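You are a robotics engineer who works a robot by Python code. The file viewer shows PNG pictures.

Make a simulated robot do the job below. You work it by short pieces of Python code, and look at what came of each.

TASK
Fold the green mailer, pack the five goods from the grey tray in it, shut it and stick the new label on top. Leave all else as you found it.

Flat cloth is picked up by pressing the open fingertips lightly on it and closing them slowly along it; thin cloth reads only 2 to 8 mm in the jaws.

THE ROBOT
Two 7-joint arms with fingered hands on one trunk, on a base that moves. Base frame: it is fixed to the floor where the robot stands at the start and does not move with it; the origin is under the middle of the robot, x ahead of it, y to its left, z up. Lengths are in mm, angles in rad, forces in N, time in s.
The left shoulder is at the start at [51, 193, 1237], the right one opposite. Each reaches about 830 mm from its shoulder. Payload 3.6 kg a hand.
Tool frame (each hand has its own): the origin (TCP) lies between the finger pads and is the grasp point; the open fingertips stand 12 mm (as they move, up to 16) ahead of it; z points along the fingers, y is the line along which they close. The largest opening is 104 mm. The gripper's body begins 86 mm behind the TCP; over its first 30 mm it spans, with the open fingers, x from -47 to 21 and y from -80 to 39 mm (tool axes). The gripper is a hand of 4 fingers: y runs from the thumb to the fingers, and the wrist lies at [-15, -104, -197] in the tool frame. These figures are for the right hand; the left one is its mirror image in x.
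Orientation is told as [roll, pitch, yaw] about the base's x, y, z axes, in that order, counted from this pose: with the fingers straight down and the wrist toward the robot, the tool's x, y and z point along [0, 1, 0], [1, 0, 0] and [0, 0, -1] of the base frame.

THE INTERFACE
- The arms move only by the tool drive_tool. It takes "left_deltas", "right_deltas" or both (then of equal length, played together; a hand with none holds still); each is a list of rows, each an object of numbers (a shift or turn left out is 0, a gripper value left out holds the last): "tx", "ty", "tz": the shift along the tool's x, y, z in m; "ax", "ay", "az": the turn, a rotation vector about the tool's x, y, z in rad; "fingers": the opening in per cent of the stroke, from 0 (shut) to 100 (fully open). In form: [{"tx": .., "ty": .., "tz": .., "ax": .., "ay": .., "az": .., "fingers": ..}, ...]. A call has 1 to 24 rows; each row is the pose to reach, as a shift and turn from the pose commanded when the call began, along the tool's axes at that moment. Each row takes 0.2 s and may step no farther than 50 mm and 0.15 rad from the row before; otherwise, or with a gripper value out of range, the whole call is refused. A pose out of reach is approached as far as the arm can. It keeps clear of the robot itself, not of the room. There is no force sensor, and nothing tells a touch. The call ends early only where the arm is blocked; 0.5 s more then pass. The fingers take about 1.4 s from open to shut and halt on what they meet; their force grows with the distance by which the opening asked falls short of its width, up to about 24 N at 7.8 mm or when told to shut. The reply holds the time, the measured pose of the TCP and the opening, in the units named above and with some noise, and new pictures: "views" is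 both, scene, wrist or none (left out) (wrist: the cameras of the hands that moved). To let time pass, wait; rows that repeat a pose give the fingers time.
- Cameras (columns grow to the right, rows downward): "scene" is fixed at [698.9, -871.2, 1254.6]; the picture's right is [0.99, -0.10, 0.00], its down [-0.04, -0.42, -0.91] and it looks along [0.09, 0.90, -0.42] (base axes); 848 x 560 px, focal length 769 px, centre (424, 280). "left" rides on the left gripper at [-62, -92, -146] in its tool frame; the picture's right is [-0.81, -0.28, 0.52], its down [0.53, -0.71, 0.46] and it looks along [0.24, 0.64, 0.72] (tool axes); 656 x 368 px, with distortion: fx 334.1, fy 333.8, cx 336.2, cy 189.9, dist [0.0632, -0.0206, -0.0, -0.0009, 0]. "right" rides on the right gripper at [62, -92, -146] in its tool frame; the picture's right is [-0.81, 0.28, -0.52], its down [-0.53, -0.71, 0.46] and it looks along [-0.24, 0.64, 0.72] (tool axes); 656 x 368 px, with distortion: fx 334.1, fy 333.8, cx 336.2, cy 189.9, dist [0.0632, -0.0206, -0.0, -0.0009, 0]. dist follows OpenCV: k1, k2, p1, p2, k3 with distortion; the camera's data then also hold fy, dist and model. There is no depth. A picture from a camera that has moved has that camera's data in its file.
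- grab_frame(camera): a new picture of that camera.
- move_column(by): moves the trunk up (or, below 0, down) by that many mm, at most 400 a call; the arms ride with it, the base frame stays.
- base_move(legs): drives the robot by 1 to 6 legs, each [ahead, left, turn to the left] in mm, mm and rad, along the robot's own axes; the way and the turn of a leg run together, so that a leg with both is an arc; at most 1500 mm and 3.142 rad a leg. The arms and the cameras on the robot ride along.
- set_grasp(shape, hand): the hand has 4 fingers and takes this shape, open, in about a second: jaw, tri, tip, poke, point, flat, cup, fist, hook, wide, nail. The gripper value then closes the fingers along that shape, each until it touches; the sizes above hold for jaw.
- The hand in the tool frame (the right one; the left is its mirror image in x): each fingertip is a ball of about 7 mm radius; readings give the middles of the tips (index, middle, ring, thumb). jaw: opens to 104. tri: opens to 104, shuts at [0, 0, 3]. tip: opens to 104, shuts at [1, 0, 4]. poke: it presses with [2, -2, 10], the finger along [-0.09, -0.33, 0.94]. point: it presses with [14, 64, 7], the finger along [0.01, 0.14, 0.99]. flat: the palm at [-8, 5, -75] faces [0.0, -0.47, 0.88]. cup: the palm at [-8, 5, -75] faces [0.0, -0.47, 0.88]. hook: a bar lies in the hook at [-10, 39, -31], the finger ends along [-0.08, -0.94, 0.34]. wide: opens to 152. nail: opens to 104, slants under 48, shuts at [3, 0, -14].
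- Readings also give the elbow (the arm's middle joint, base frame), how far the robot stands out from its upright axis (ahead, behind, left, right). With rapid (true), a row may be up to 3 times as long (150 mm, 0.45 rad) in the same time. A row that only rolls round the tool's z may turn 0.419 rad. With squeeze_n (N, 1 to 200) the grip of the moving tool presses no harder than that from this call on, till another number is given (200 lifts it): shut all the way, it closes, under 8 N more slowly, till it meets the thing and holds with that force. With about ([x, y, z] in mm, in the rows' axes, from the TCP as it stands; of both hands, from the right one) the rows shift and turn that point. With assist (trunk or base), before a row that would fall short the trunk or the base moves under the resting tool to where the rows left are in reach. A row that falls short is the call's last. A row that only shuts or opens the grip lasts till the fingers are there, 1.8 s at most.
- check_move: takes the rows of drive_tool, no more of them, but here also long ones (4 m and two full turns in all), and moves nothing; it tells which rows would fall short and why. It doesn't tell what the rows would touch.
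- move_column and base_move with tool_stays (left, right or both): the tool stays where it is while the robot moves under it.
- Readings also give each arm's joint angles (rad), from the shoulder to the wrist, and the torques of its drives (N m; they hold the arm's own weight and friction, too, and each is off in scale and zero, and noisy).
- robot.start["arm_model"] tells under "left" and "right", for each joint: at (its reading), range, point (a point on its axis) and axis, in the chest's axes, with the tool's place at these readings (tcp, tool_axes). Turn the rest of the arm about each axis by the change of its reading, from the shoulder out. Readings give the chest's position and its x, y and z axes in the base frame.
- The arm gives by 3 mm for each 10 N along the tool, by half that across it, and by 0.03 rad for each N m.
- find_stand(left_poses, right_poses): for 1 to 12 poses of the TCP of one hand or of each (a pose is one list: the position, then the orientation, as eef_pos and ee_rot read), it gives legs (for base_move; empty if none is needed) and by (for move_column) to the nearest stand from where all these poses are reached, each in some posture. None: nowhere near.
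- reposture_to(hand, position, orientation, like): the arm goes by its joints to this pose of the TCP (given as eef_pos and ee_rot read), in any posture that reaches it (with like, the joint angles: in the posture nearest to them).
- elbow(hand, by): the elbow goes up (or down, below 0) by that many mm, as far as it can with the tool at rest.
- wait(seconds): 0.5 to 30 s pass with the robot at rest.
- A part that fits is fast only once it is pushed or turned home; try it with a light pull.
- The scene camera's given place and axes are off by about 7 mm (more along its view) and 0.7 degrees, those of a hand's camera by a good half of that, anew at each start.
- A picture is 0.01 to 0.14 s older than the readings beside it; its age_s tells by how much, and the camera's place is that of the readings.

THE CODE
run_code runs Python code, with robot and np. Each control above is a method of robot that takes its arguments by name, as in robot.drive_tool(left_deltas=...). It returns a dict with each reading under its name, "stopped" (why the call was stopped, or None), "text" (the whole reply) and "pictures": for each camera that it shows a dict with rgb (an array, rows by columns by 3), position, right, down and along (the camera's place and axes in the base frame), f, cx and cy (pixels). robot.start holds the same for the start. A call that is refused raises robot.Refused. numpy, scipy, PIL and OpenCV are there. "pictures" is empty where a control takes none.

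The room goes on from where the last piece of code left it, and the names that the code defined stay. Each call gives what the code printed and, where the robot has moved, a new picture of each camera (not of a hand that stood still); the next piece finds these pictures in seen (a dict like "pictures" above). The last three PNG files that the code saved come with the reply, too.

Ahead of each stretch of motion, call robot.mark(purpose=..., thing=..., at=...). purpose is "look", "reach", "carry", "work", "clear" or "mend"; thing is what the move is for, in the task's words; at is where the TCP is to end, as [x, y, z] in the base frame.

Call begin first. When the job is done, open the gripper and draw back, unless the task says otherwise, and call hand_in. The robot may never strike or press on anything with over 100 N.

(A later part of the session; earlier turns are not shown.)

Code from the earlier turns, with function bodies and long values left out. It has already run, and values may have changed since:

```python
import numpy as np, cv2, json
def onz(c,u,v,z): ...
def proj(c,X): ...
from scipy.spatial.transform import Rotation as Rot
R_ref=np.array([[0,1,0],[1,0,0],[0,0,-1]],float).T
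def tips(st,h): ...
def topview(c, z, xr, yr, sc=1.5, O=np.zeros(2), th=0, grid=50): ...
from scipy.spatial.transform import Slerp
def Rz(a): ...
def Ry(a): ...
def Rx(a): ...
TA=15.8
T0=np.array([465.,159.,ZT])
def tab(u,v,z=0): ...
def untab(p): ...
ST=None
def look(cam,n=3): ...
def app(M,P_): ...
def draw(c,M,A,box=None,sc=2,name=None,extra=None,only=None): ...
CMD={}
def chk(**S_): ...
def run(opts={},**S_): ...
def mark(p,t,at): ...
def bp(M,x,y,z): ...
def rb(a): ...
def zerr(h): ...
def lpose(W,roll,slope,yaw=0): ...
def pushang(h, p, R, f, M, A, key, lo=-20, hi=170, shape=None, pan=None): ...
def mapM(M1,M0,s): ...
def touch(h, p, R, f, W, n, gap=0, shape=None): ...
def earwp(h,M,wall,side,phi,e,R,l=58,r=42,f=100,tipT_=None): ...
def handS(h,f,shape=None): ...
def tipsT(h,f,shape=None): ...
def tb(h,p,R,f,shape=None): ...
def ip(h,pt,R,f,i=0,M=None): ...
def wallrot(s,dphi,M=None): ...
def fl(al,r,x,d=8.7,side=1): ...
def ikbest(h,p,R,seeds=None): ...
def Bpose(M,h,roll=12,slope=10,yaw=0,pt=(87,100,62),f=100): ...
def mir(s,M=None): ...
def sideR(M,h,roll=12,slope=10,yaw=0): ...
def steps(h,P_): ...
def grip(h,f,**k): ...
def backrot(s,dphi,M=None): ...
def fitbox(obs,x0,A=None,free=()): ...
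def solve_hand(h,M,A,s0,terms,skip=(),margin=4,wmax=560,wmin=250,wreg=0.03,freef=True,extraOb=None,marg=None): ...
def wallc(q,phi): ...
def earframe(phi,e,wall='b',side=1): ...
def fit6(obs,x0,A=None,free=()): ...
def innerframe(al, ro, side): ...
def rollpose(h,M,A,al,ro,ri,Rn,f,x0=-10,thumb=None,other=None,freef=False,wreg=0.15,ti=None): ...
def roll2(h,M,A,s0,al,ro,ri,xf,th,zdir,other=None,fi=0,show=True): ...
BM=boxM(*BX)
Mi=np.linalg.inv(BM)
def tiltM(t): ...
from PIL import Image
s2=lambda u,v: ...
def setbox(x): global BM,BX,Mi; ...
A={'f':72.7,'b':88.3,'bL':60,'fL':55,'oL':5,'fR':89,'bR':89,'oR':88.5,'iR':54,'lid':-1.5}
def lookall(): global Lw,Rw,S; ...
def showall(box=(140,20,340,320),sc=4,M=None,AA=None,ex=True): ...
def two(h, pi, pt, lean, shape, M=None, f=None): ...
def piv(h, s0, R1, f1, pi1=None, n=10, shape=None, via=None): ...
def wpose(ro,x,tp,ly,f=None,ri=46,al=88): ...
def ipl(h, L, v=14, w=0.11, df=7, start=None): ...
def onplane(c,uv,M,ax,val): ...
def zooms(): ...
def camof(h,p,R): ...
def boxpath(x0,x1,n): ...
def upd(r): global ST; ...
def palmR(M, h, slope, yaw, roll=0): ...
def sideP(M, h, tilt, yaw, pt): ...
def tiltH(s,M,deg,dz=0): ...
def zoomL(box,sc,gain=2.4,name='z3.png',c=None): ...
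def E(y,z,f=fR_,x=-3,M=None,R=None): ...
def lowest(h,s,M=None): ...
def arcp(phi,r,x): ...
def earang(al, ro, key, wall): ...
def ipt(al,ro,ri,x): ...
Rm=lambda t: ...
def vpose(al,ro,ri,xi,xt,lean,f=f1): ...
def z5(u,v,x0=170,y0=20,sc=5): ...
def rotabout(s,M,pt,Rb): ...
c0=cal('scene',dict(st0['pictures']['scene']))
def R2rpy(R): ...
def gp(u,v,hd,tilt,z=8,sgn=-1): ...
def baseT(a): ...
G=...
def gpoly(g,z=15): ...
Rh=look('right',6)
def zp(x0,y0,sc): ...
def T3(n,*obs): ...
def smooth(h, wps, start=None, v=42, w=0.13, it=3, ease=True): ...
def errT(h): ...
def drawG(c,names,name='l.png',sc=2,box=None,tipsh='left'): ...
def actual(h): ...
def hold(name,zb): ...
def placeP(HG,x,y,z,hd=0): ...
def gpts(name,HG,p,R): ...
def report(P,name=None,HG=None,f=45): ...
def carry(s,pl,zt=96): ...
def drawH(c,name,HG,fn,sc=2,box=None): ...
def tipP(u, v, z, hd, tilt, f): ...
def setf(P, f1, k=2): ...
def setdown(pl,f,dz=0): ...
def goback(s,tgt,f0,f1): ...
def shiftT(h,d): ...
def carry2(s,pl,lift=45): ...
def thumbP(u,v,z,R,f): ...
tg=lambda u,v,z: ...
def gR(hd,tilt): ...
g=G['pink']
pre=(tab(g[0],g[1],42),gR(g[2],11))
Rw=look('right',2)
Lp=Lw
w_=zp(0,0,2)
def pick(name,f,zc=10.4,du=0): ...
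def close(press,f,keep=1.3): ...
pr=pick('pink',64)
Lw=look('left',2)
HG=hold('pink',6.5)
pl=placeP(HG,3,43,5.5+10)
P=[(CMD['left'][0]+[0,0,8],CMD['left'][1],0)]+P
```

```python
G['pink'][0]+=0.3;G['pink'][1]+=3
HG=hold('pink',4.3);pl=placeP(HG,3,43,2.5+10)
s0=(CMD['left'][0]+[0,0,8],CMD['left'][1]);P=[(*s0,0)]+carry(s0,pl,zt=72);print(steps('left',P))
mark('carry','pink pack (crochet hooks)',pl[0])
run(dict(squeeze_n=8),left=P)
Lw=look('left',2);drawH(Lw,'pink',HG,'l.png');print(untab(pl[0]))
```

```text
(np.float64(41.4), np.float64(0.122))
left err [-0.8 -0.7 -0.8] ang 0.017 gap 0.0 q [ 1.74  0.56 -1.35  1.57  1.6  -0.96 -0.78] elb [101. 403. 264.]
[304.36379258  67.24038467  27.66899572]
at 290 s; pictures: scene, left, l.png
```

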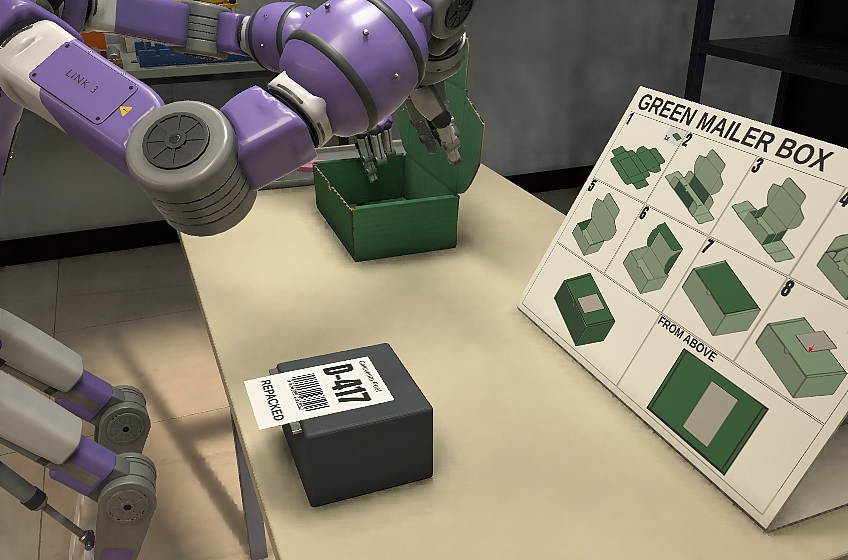

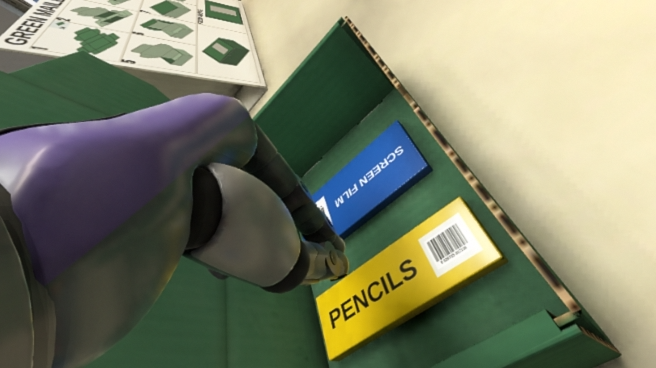

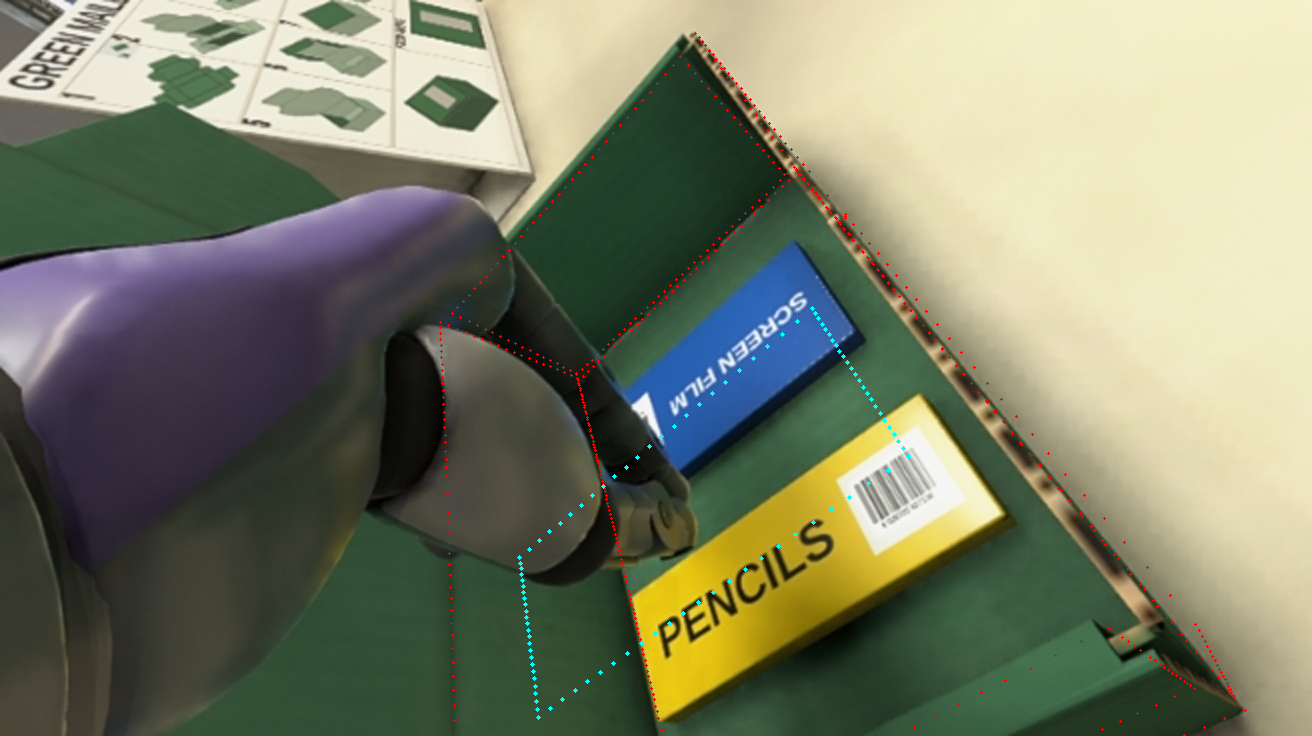

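```python
S=look('scene',5);Rw=look('right',4)
a=cv2.resize(Rw['rgb'][0:100,300:420],None,fx=6,fy=6,interpolation=cv2.INTER_LANCZOS4);b=cv2.resize(Rh['rgb'][0:100,300:420],None,fx=6,fy=6,interpolation=cv2.INTER_LANCZOS4)
Image.fromarray(np.hstack([b,a])).save('z3.png')
a=cv2.resize(S['rgb'][140:200,260:380],None,fx=8,fy=8,interpolation=cv2.INTER_LANCZOS4);b=cv2.resize(c0['rgb'][140:200,260:380],None,fx=8,fy=8,interpolation=cv2.INTER_LANCZOS4)
Image.fromarray(np.vstack([b,a])).save('z4.png')
Image.fromarray(cv2.resize(S['rgb'][110:200,335:415],None,fx=10,fy=10,interpolation=cv2.INTER_LANCZOS4)).save('z5.png')
print(ST['left_fingertips'],untab(ST['left_eef_pos']))
```

```text
[[-2.4, 4.5, 4.2], [7.4, -2.8, -55.3], [25.4, -5.6, -62.8], [1.3, -6.2, 3.8]] [302.5473404   66.53620681  71.16899572]
at 291 s; pictures: z3.png, z4.png, z5.png
```

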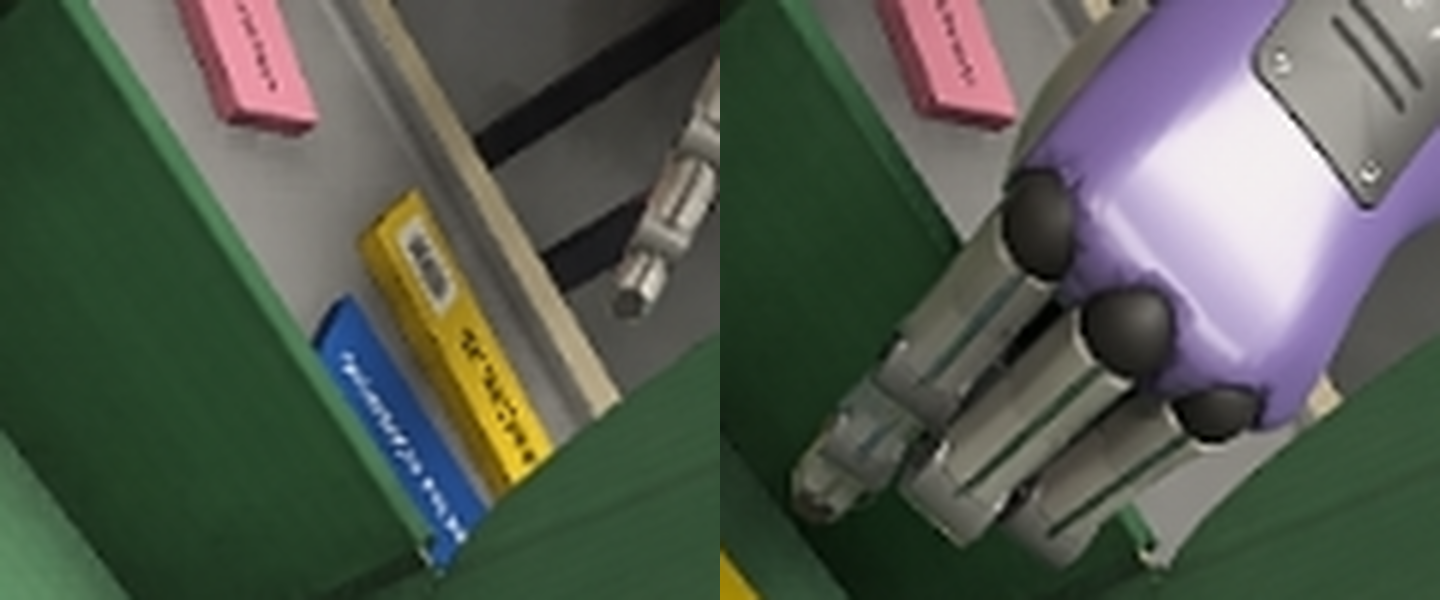

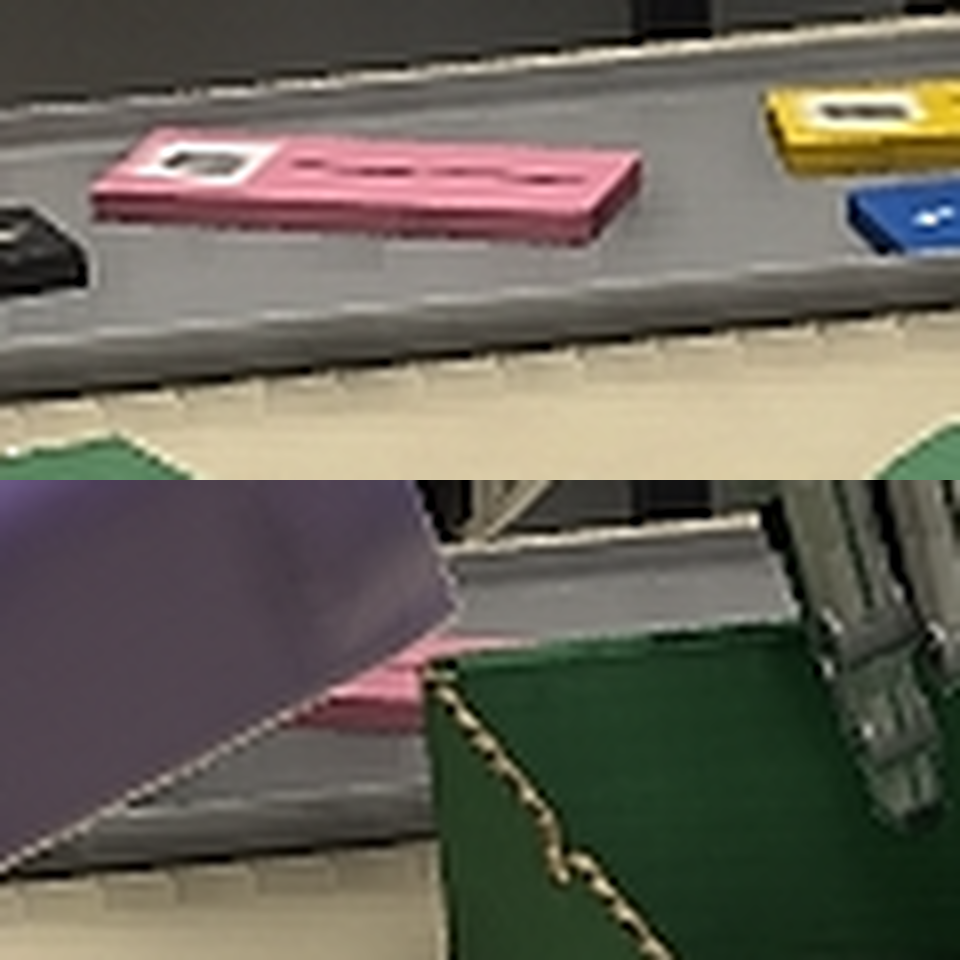

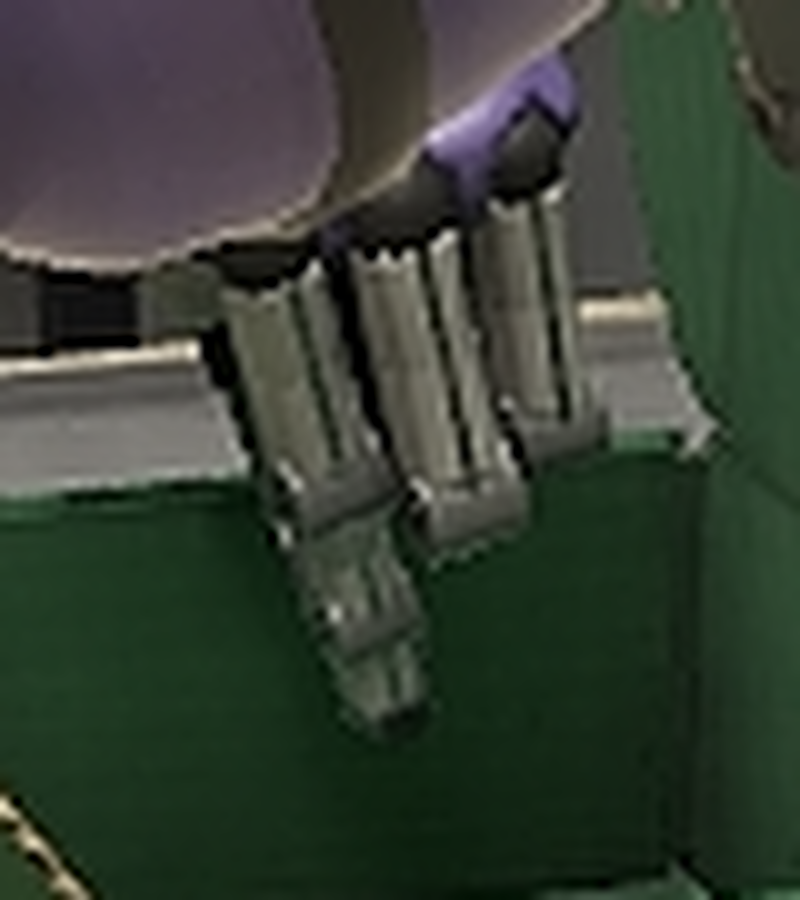

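```python
G['pink'][:2]=[263,377]
g=G['pink'];pre=(tab(g[0],g[1],42),gR(g[2],36))
s=CMD['left'];a=untab(s[0]);Rm=Slerp([0,1],Rot.from_matrix(np.array([s[1],pre[1]])))
P=smooth('left',[(tab(a[0]-6,a[1]+20,122),Rm(.1).as_matrix(),0),(tab(288,215,120),Rm(.45).as_matrix(),0),(tab(268,355,92),Rm(.9).as_matrix(),0),(*pre,0)],v=44)
P=setf(P,62,5);print(steps('left',P),ikbest('left',*pre,[ST['left_joint angles']]));report(P,f=60)
mark('mend','pink pack (crochet hooks)',pre[0])
run(left=P)
Lw=look('left',3);drawG(Lw,['pink'])
```

```text
(np.float64(40.6), np.float64(0.084)) [ 1.    1.03 -0.44  1.42  1.95 -1.44 -2.28] e0/0.00 m0.57 j6 W504 elb[-61. 521. 213.]
[301.  75.  93.] W439  
[296. 106. 117.] W429  
[293. 146. 121.] W425  
[290. 186. 120.] W427  
[286. 226. 116.] W433  
[281. 266. 110.] W443  
[275. 305. 101.] W458  
[269. 343.  88.] W478  
[265. 370.  59.] W497  
[263. 377.  42.] W504  
left err [ 1.  -0.8 -2.8] ang 0.017 gap 46.2 q [ 1.37  1.19 -1.06  1.4   2.26 -1.24 -2.42] elb [-48. 542. 268.]
at 294 s; pictures: scene, left, l.png
```

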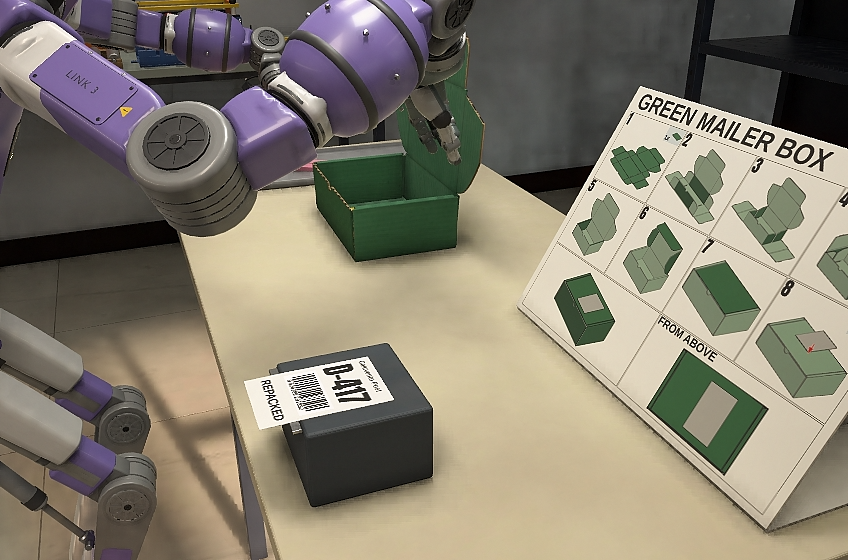

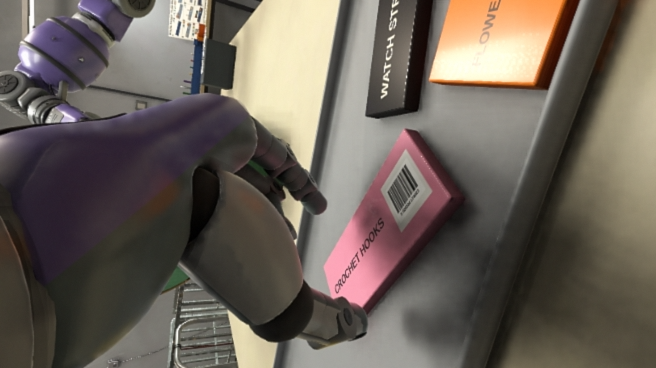

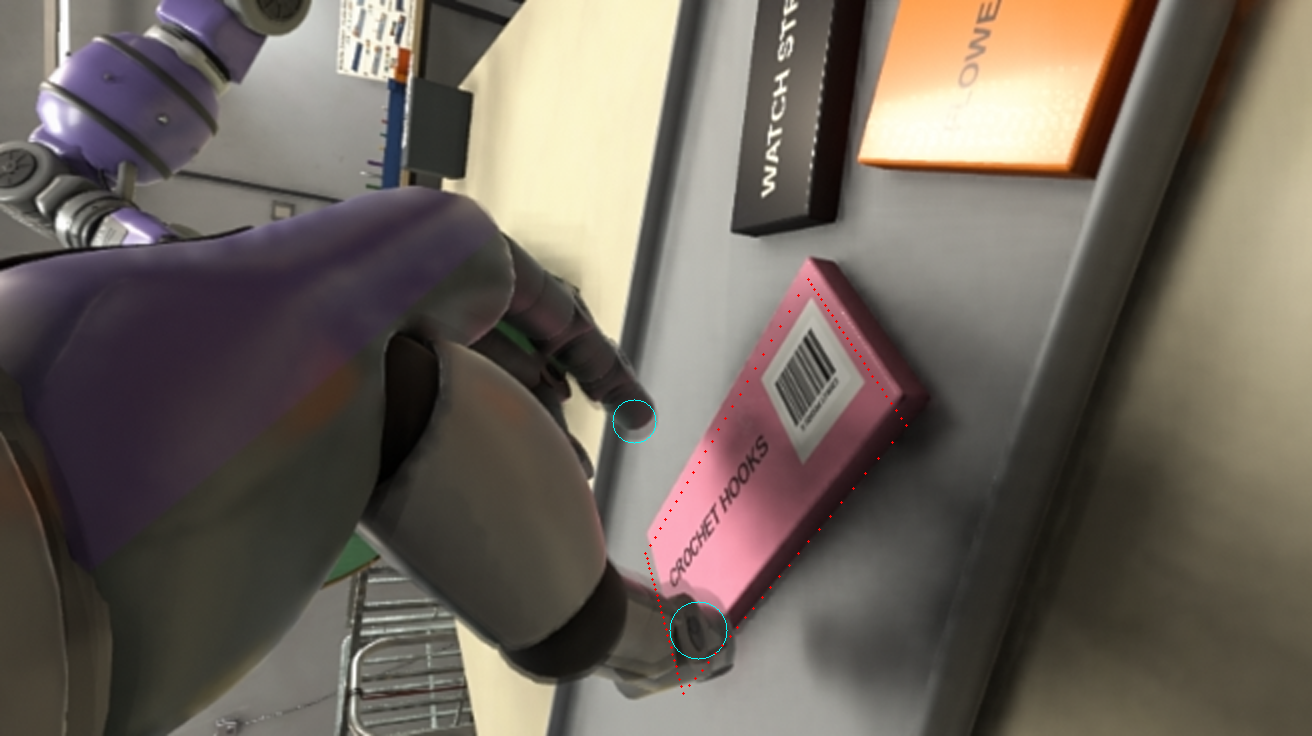

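```python
Lw=look('left',5);Lq=Lw
Image.fromarray(cv2.resize(Lw['rgb'][60:330,310:560],None,fx=5,fy=5,interpolation=cv2.INTER_LANCZOS4)).save('z3.png')
Image.fromarray(cv2.resize(Lp['rgb'][100:260,360:600],None,fx=5,fy=5,interpolation=cv2.INTER_LANCZOS4)).save('z4.png')
```

```text
at 294 s; pictures: z3.png, z4.png
```

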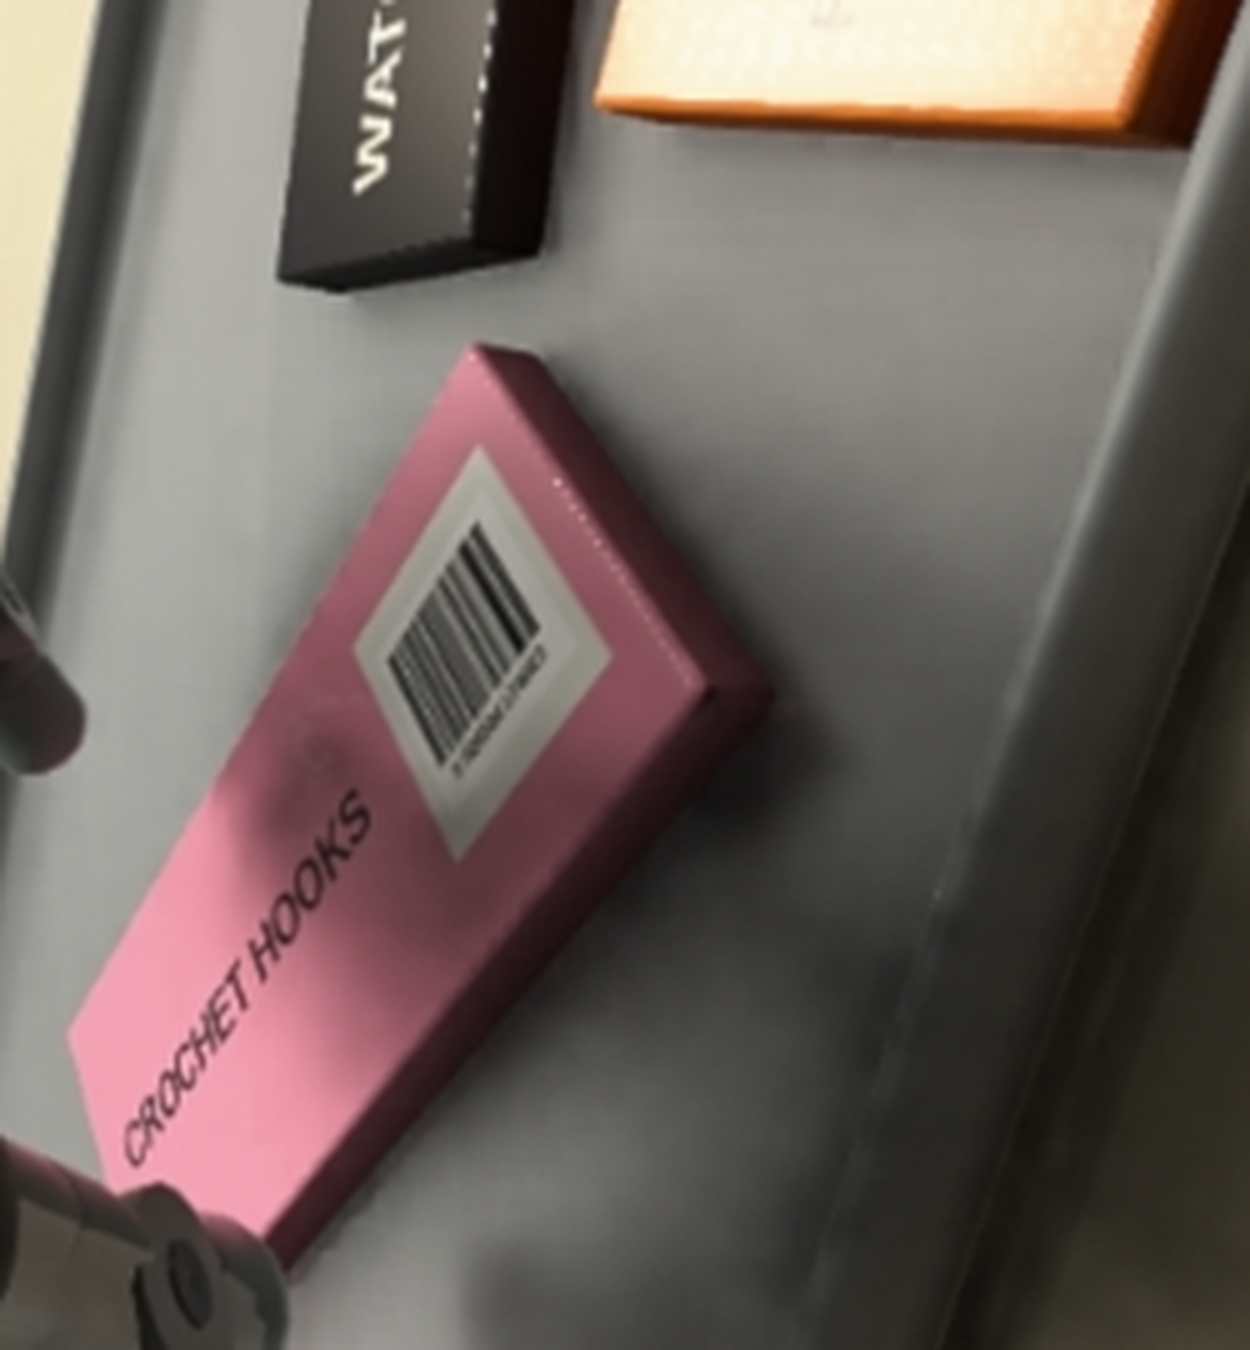

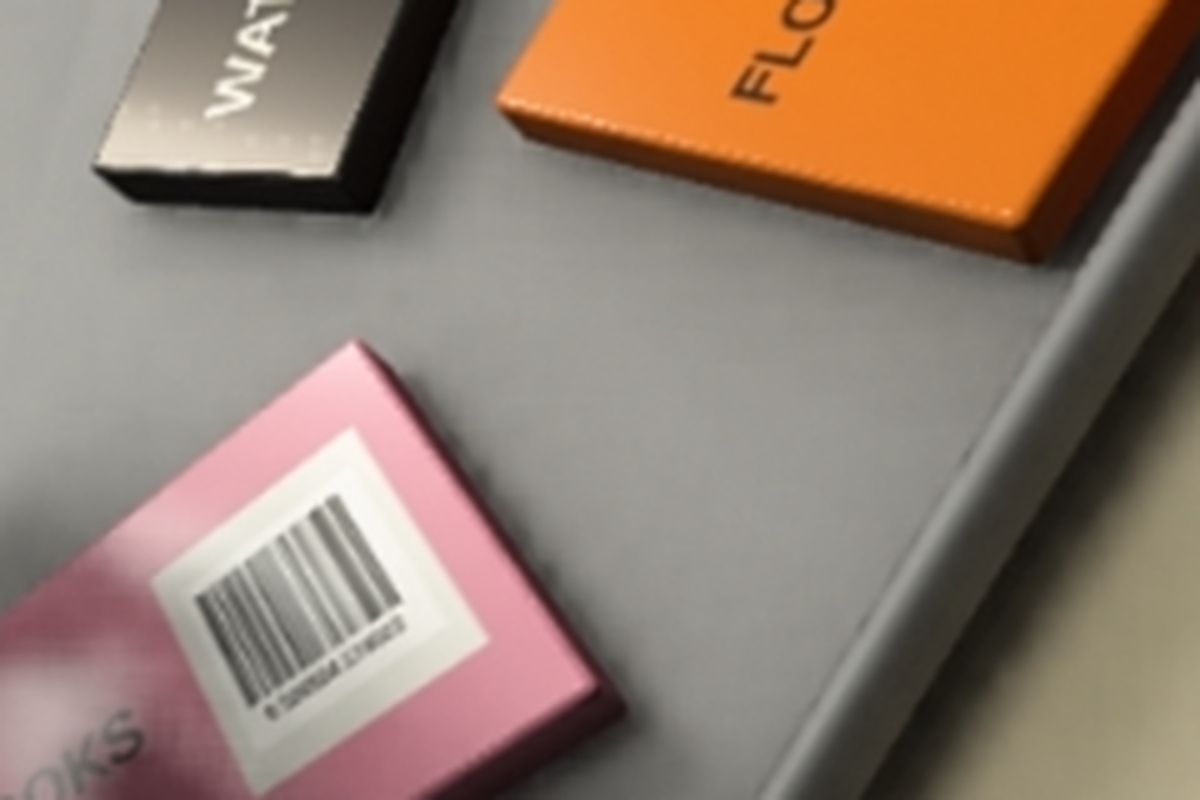

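```python
a_=zp(310,60,5);b_=zp(360,100,5)
T3('black FR top',(Lq,*a_(277,278)),(Lp,*b_(93,168)));T3('black FR bot',(Lq,*a_(337,293)),(Lp,*b_(132,205)))
T3('black FL top',(Lq,*a_(470,241)),(Lp,*b_(340,179)));T3('black FL bot',(Lq,*a_(541,256)),(Lp,*b_(376,214)))
T3('or FR top',(Lq,*a_(594,104)),(Lp,*b_(497,104)));T3('or FL top',(Lq,*a_(1126,131)),(Lp,*b_(1017,229)));T3('or FR bot',(Lq,*a_(660,123)),(Lp,*b_(523,140)))
def thick(c,t,b,zt):
    P_=onz(c,*t,T0[2]+zt);zs=np.arange(4,14,.1);e=[np.linalg.norm(proj(c,(P_-[0,0,z])[None])[0]-b) for z in zs];return round(zs[np.argmin(e)],1),round(min(e),1)
print('pink',thick(Lq,a_(474,342),a_(538,355),13),thick(Lq,a_(709,696),a_(777,692),13),'black',thick(Lq,a_(277,278),a_(337,293),13),thick(Lq,a_(470,241),a_(541,256),13),'orange',thick(Lq,a_(594,104),a_(660,123),13),thick(Lp,b_(1017,229),b_(1040,263),13))
for z in (12,13,14): print(z,[untab(onz(Lq,*a_(*q),T0[2]+z)).round(1)[:2].tolist() for q in ((474,342),(709,696),(66,1035))])
```

```text
black FR top [186.2 335.7   9.8] [0.2, 0.2]
black FR bot [186.9 336.8   1. ] [0.2, 0.2]
black FL top [180.9 376.9  10.5] [0.1, 0.1]
black FL bot [180.8 376.5   0.9] [0.2, 0.2]
or FR top [167.8 391.2   9.6] [0.1, 0.1]
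or FL top [172.4 446.4   8.8] [0.1, 0.1]
or FR bot [167.6 390.1   0.4] [0.1, 0.1]
pink (np.float64(8.2), np.float64(0.2)) (np.float64(7.4), np.float64(2.0)) black (np.float64(8.9), np.float64(0.6)) (np.float64(9.1), np.float64(0.2)) orange (np.float64(8.0), np.float64(0.2)) (np.float64(7.1), np.float64(0.8))
12 [[191.3, 383.6], [217.5, 426.0], [298.8, 318.8]]
13 [[191.4, 385.0], [217.3, 427.0], [297.8, 320.9]]
14 [[191.4, 386.4], [217.1, 428.0], [296.9, 322.9]]
at 294 s; pictures: none, as the robot has not moved
```

```python
ST=robot.grab_frame(camera='left') if False else ST
G['pink']=[258.1,372.6,-31.1,125,49.8,12]
ST['left_fingertips']=[[0,39,4.2],[9,-4,-46],[25,-7,-56],[0,-39.5,3]]
pr=pick('pink',62,zc=10.4,du=2)
Lw=look('left',3);drawG(Lw,['pink'],box=(260,80,500,368),sc=4)
```

```text
left err [ 0.8 -3.  -1.3] ang 0.014 gap 64.8 q [ 1.31  1.18 -1.06  1.4   2.26 -1.2  -2.46] elb [-49. 541. 260.]
press 1.4999999999999998 [array([239.7, 335.5,  12.2]), array([282.5, 403.1,  12.2])]
at 295 s; pictures: scene, left, l.png
```

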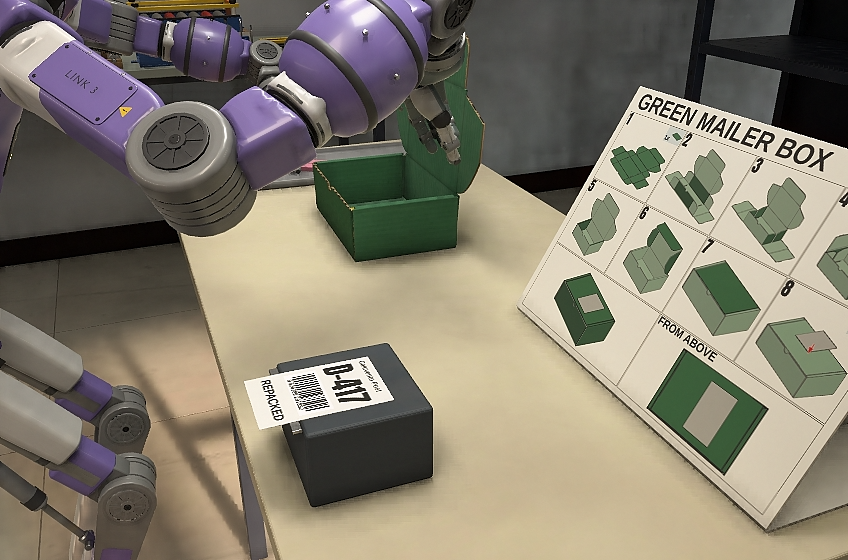

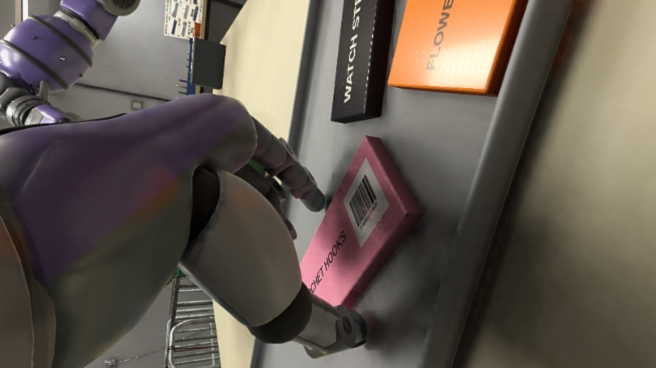

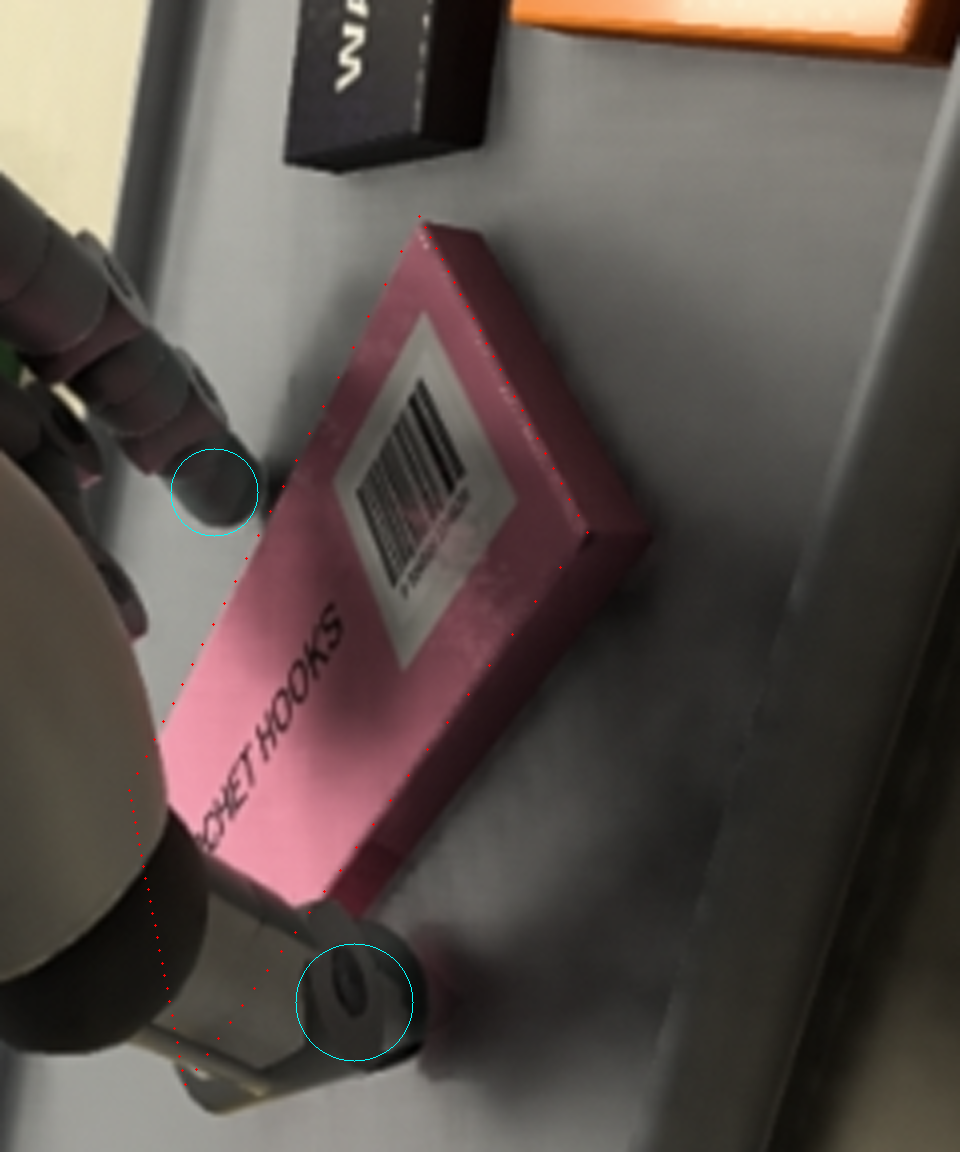

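```python
s=CMD['left'];z0=untab(ST['left_eef_pos'])[2]
run(dict(squeeze_n=7),left=[(s[0]+[0,0,-2],s[1],56)])
print(z0,untab(ST['left_eef_pos'])[2],[untab(t).round(1) for t in tips(ST,'left')[[0,3]]])
```

```text
left err [ 1.2 -2.9  0.6] ang 0.013 gap 50.6 q [ 1.31  1.18 -1.06  1.4   2.26 -1.2  -2.46] elb [-49. 541. 260.]
14.868995716118546 14.768995716118523 [array([244.1, 342.4,  11.8]), array([278.7, 395.2,  13.2])]
at 295 s; pictures: scene, left
```

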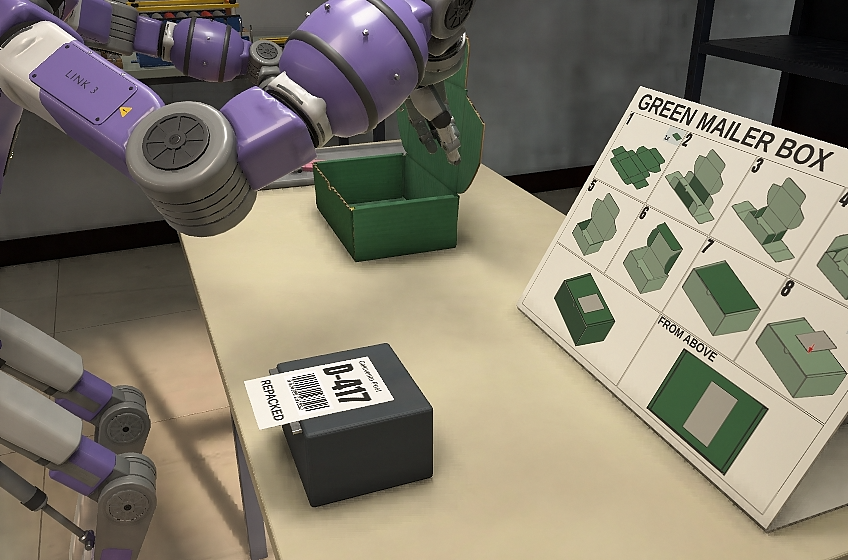

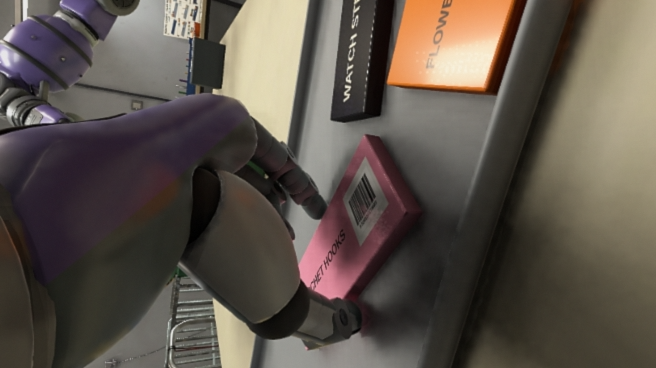

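```python
s=CMD['left']
run(dict(squeeze_n=6),left=[(s[0]+[0,0,1.5],s[1],0),(s[0]+[0,0,2.3],s[1],0),(s[0]+[0,0,2.6],s[1],0)])
print([untab(t).round(1) for t in tips(ST,'left')[[0,3]]])
T=tips(ST,'left');m=untab((T[0]+T[3])/2);d=Rz(-G['pink'][2])@(m-np.array([*G['pink'][:2],m[2]]));print(d)
G['pink'][:2]=(np.array([*G['pink'][:2],0])+Rz(G['pink'][2])@[0,d[1],0])[:2]
HG=hold('pink',4.3);s=CMD['left']
mark('carry','pink pack (crochet hooks)',bp(BM,3,43,25))
run(left=[(s[0]+[0,0,z],s[1],0) for z in (4,11,19,27)])
Lw=look('left',2);drawH(Lw,'pink',HG,'l.png',4,(260,80,500,368));print(ST['left_fingertips'])
```

```text
left err [ 1.1 -2.9 -1.9] ang 0.015 gap 46.0 q [ 1.31  1.18 -1.06  1.4   2.26 -1.2  -2.46] elb [-49. 541. 260.]
[array([243.8, 344.5,  13. ]), array([276.6, 394.9,  13.3])]
[ 3.26638213 -1.39715825  0.        ]
left err [ 0.9 -0.1 -1.3] ang 0.015 gap 45.6 q [ 1.34  1.21 -1.03  1.44  2.26 -1.23 -2.4 ] elb [-58. 543. 270.]
[[-0.3, 29.5, 2.9], [8.2, -2.2, -58.2], [26.4, -4.1, -66.1], [2.0, -30.2, 3.3]]
at 297 s; pictures: scene, left, l.png
```

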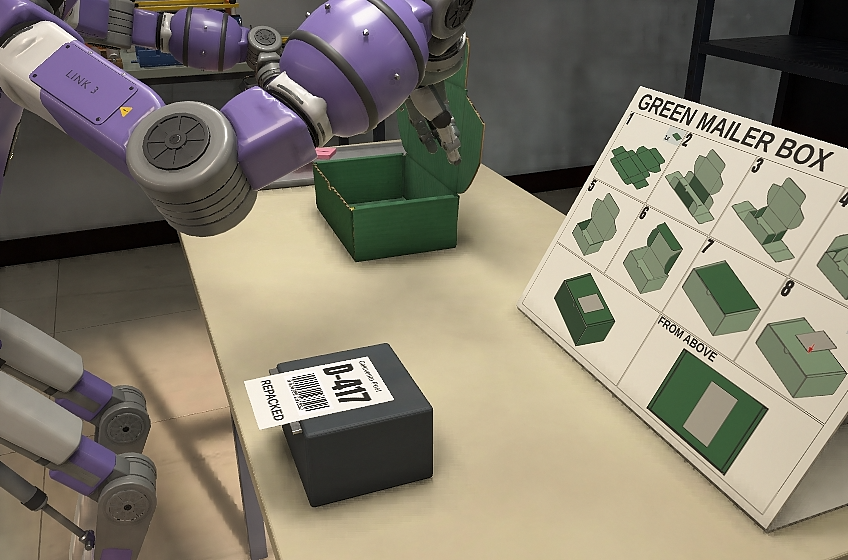

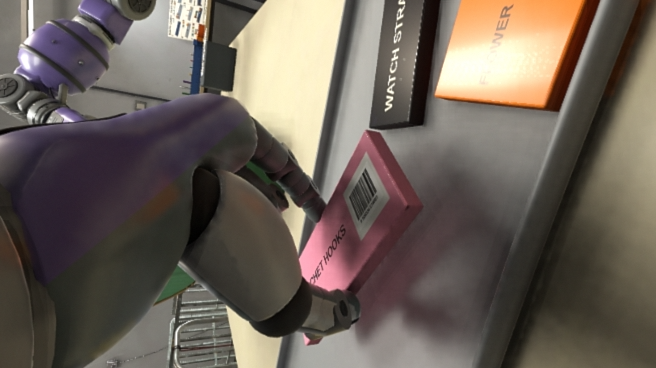

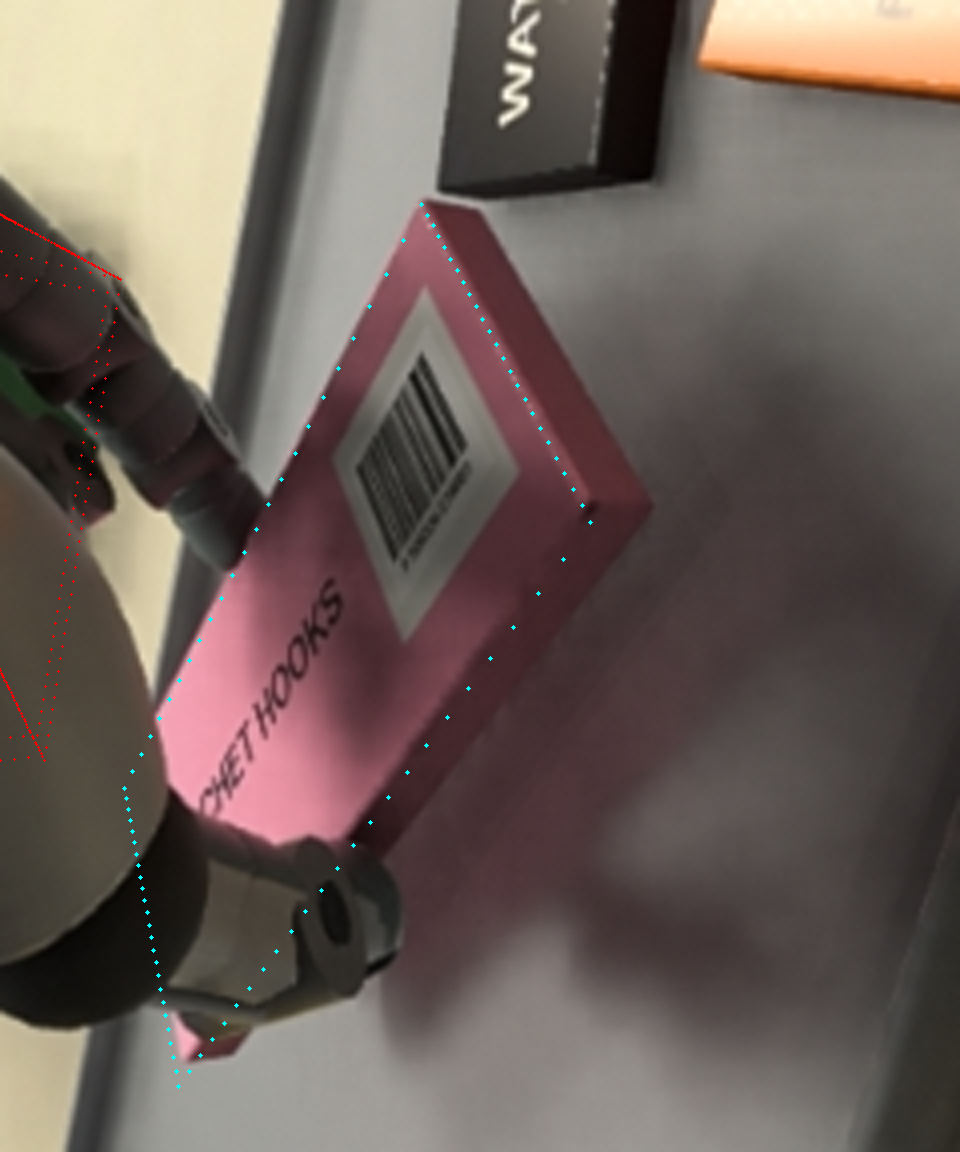

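```python
pl=placeP(HG,3.5,44,12.5)
s=CMD['left'];a=untab(s[0]);b=untab(pl[0]);Rm=Slerp([0,1],Rot.from_matrix(np.array([s[1],pl[1]])))
P=smooth('left',[(tab(270,340,100),Rm(.25).as_matrix(),0),(tab(288,230,120),Rm(.75).as_matrix(),0),(tab(b[0]-8,160,120),pl[1],0),(tab(b[0]-3,b[1]+1,120),pl[1],0),(tab(b[0],b[1],66),pl[1],0)],v=40)
print(steps('left',P));report(P+[(*pl,0)],'pink',HG,f=45)
run(left=P)
Lw=look('left',2);drawH(Lw,'pink',HG,'l.png')
```

```text
(np.float64(37.5), np.float64(0.088))
[261. 363.  61.] W483   | 
[268. 340.  89.] W458   | 
[275. 307. 105.] W428   | 
[281. 270. 113.] W399   | 
[287. 234. 118.] W374   | 
[293. 197. 120.] W354   | 
[297. 159. 120.] W343   | 
[300. 122. 120.] W340   | 
[302.  85. 115.] W344   | 
[305.  71.  83.] W353   | 
[306.  70.  66.] W358   | 
[306.  70.  24.] W370 base:f0_9 9  | base 11, b 10
left err [-0.7 -2.5 -0.2] ang 0.010 gap 45.4 q [ 1.56  0.68 -1.31  1.9   0.95 -0.76 -0.56] elb [ 65. 434. 228.]
at 300 s; pictures: scene, left, l.png
```

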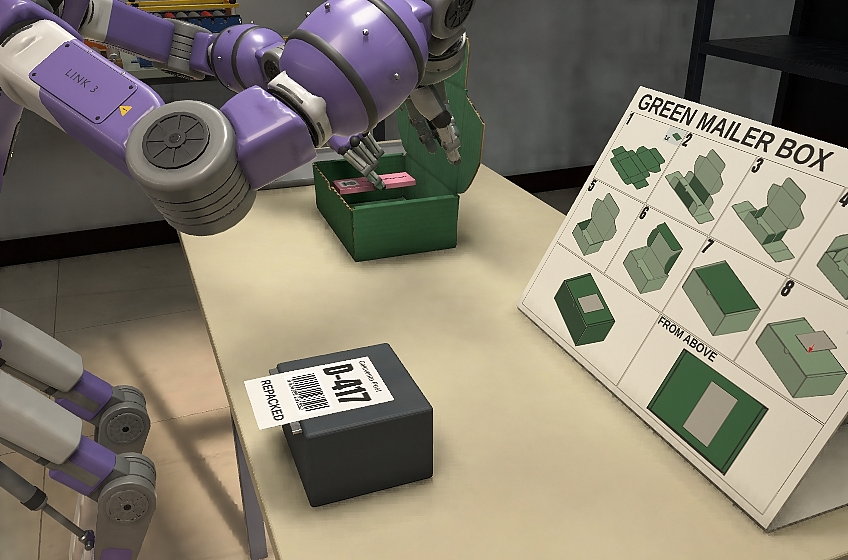

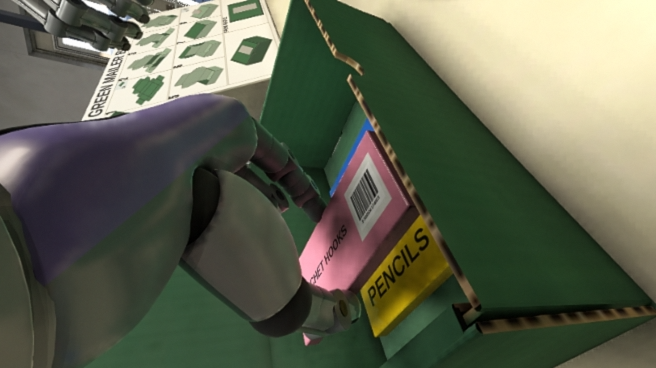

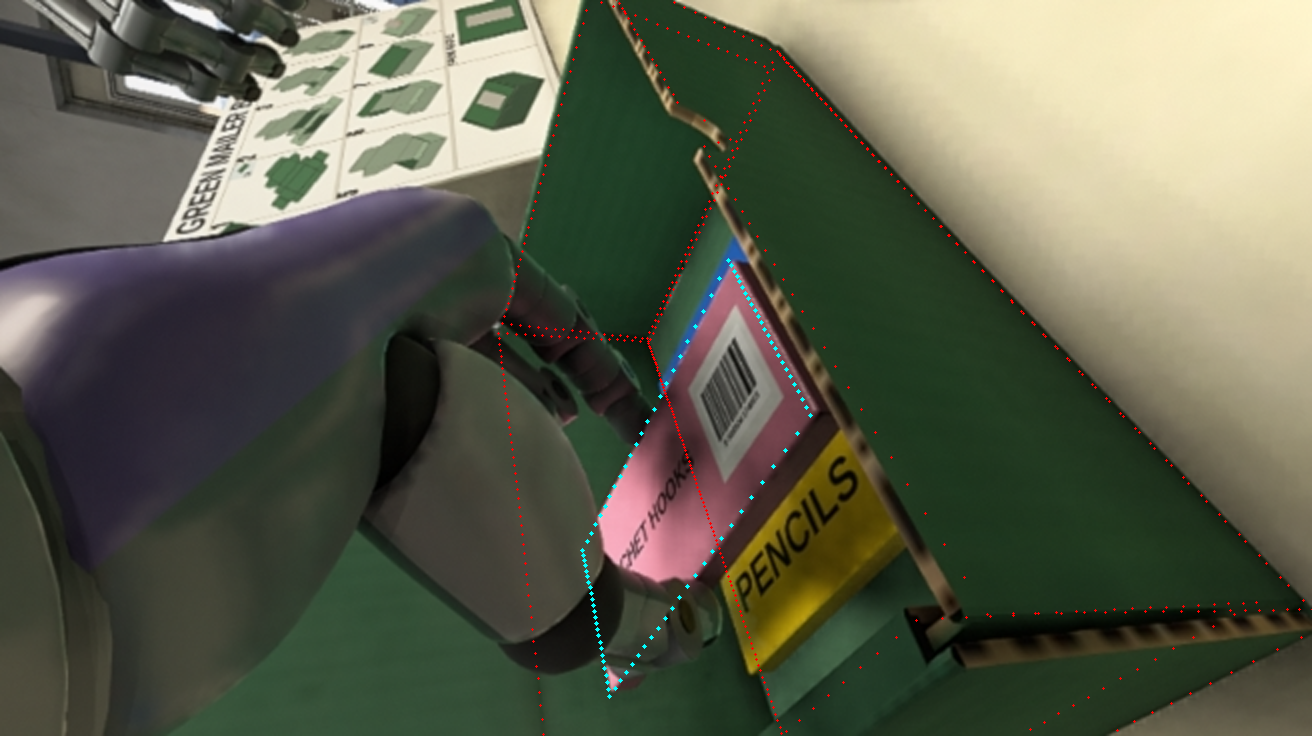

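```python
def setdown(pl,f,dz=0):
    e=np.array(ST['left_eef_pos'])-CMD['left'][0];p=pl[0]-e+[0,0,dz]
    P=smooth('left',[(p+[0,0,3],pl[1],0)],v=28)+[(p,pl[1],0)]
    run(left=P);print('down',app(Mi,tips(ST,'left')[[0,3]]).round(1))
    grip('left',f,squeeze_n=200)
setdown(pl,60)
G['black']=[123.6,349.4,8.6,122,40,12.5];G['orange']=[125,424,-4.6,93,55,11.5]
g=G['black'];pre=(tab(g[0],g[1],42),gR(g[2],35))
s=CMD['left'];a=untab(s[0]);Rm=Slerp([0,1],Rot.from_matrix(np.array([s[1],pre[1]])))
P=smooth('left',[(tab(a[0]-10,a[1],124),s[1],60),(tab(255,190,120),Rm(.3).as_matrix(),60),(tab(140,335,90),Rm(.9).as_matrix(),60),(*pre,60)],v=44)
P=setf(P,52,1);print(steps('left',P),ikbest('left',*pre,[ST['left_joint angles']]));report(P,f=60);chk(left=P)
```

```text
left err [-0.8 -1.1 -1.1] ang 0.012 gap 45.3 q [ 1.49  0.67 -1.33  1.84  0.9  -0.68 -0.6 ] elb [ 59. 429. 212.]
down [[ 5.5 15.4 20.5]
 [ 9.1 74.6 19.9]]
left gap 62.4 
(np.float64(43.4), np.float64(0.023)) [ 0.7   1.83 -0.97  2.35  1.04  0.02 -0.73] e0/0.00 m0.16 j4 W274 elb[-158.  569.  409.]
[304.  73.  48.] W361  
[299.  76.  91.] W346  
[286. 103. 119.] W326  
[271. 144. 121.] W309  
[252. 183. 118.] W293  
[229. 219. 113.] W278  
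[204. 254. 107.] W267  
[177. 288.  99.] W259  
[151. 320.  87.] W260  
[130. 344.  60.] W268  
[124. 349.  42.] W274  
11 rows: every row is in reach
left fingertips at the last pose, as now bent (base frame): [[507.0, 495.0, 838.0], [469.0, 526.0, 885.0], [476.0, 533.0, 901.0], [476.0, 566.0, 838.0]]
at 303 s; pictures: scene, left
```

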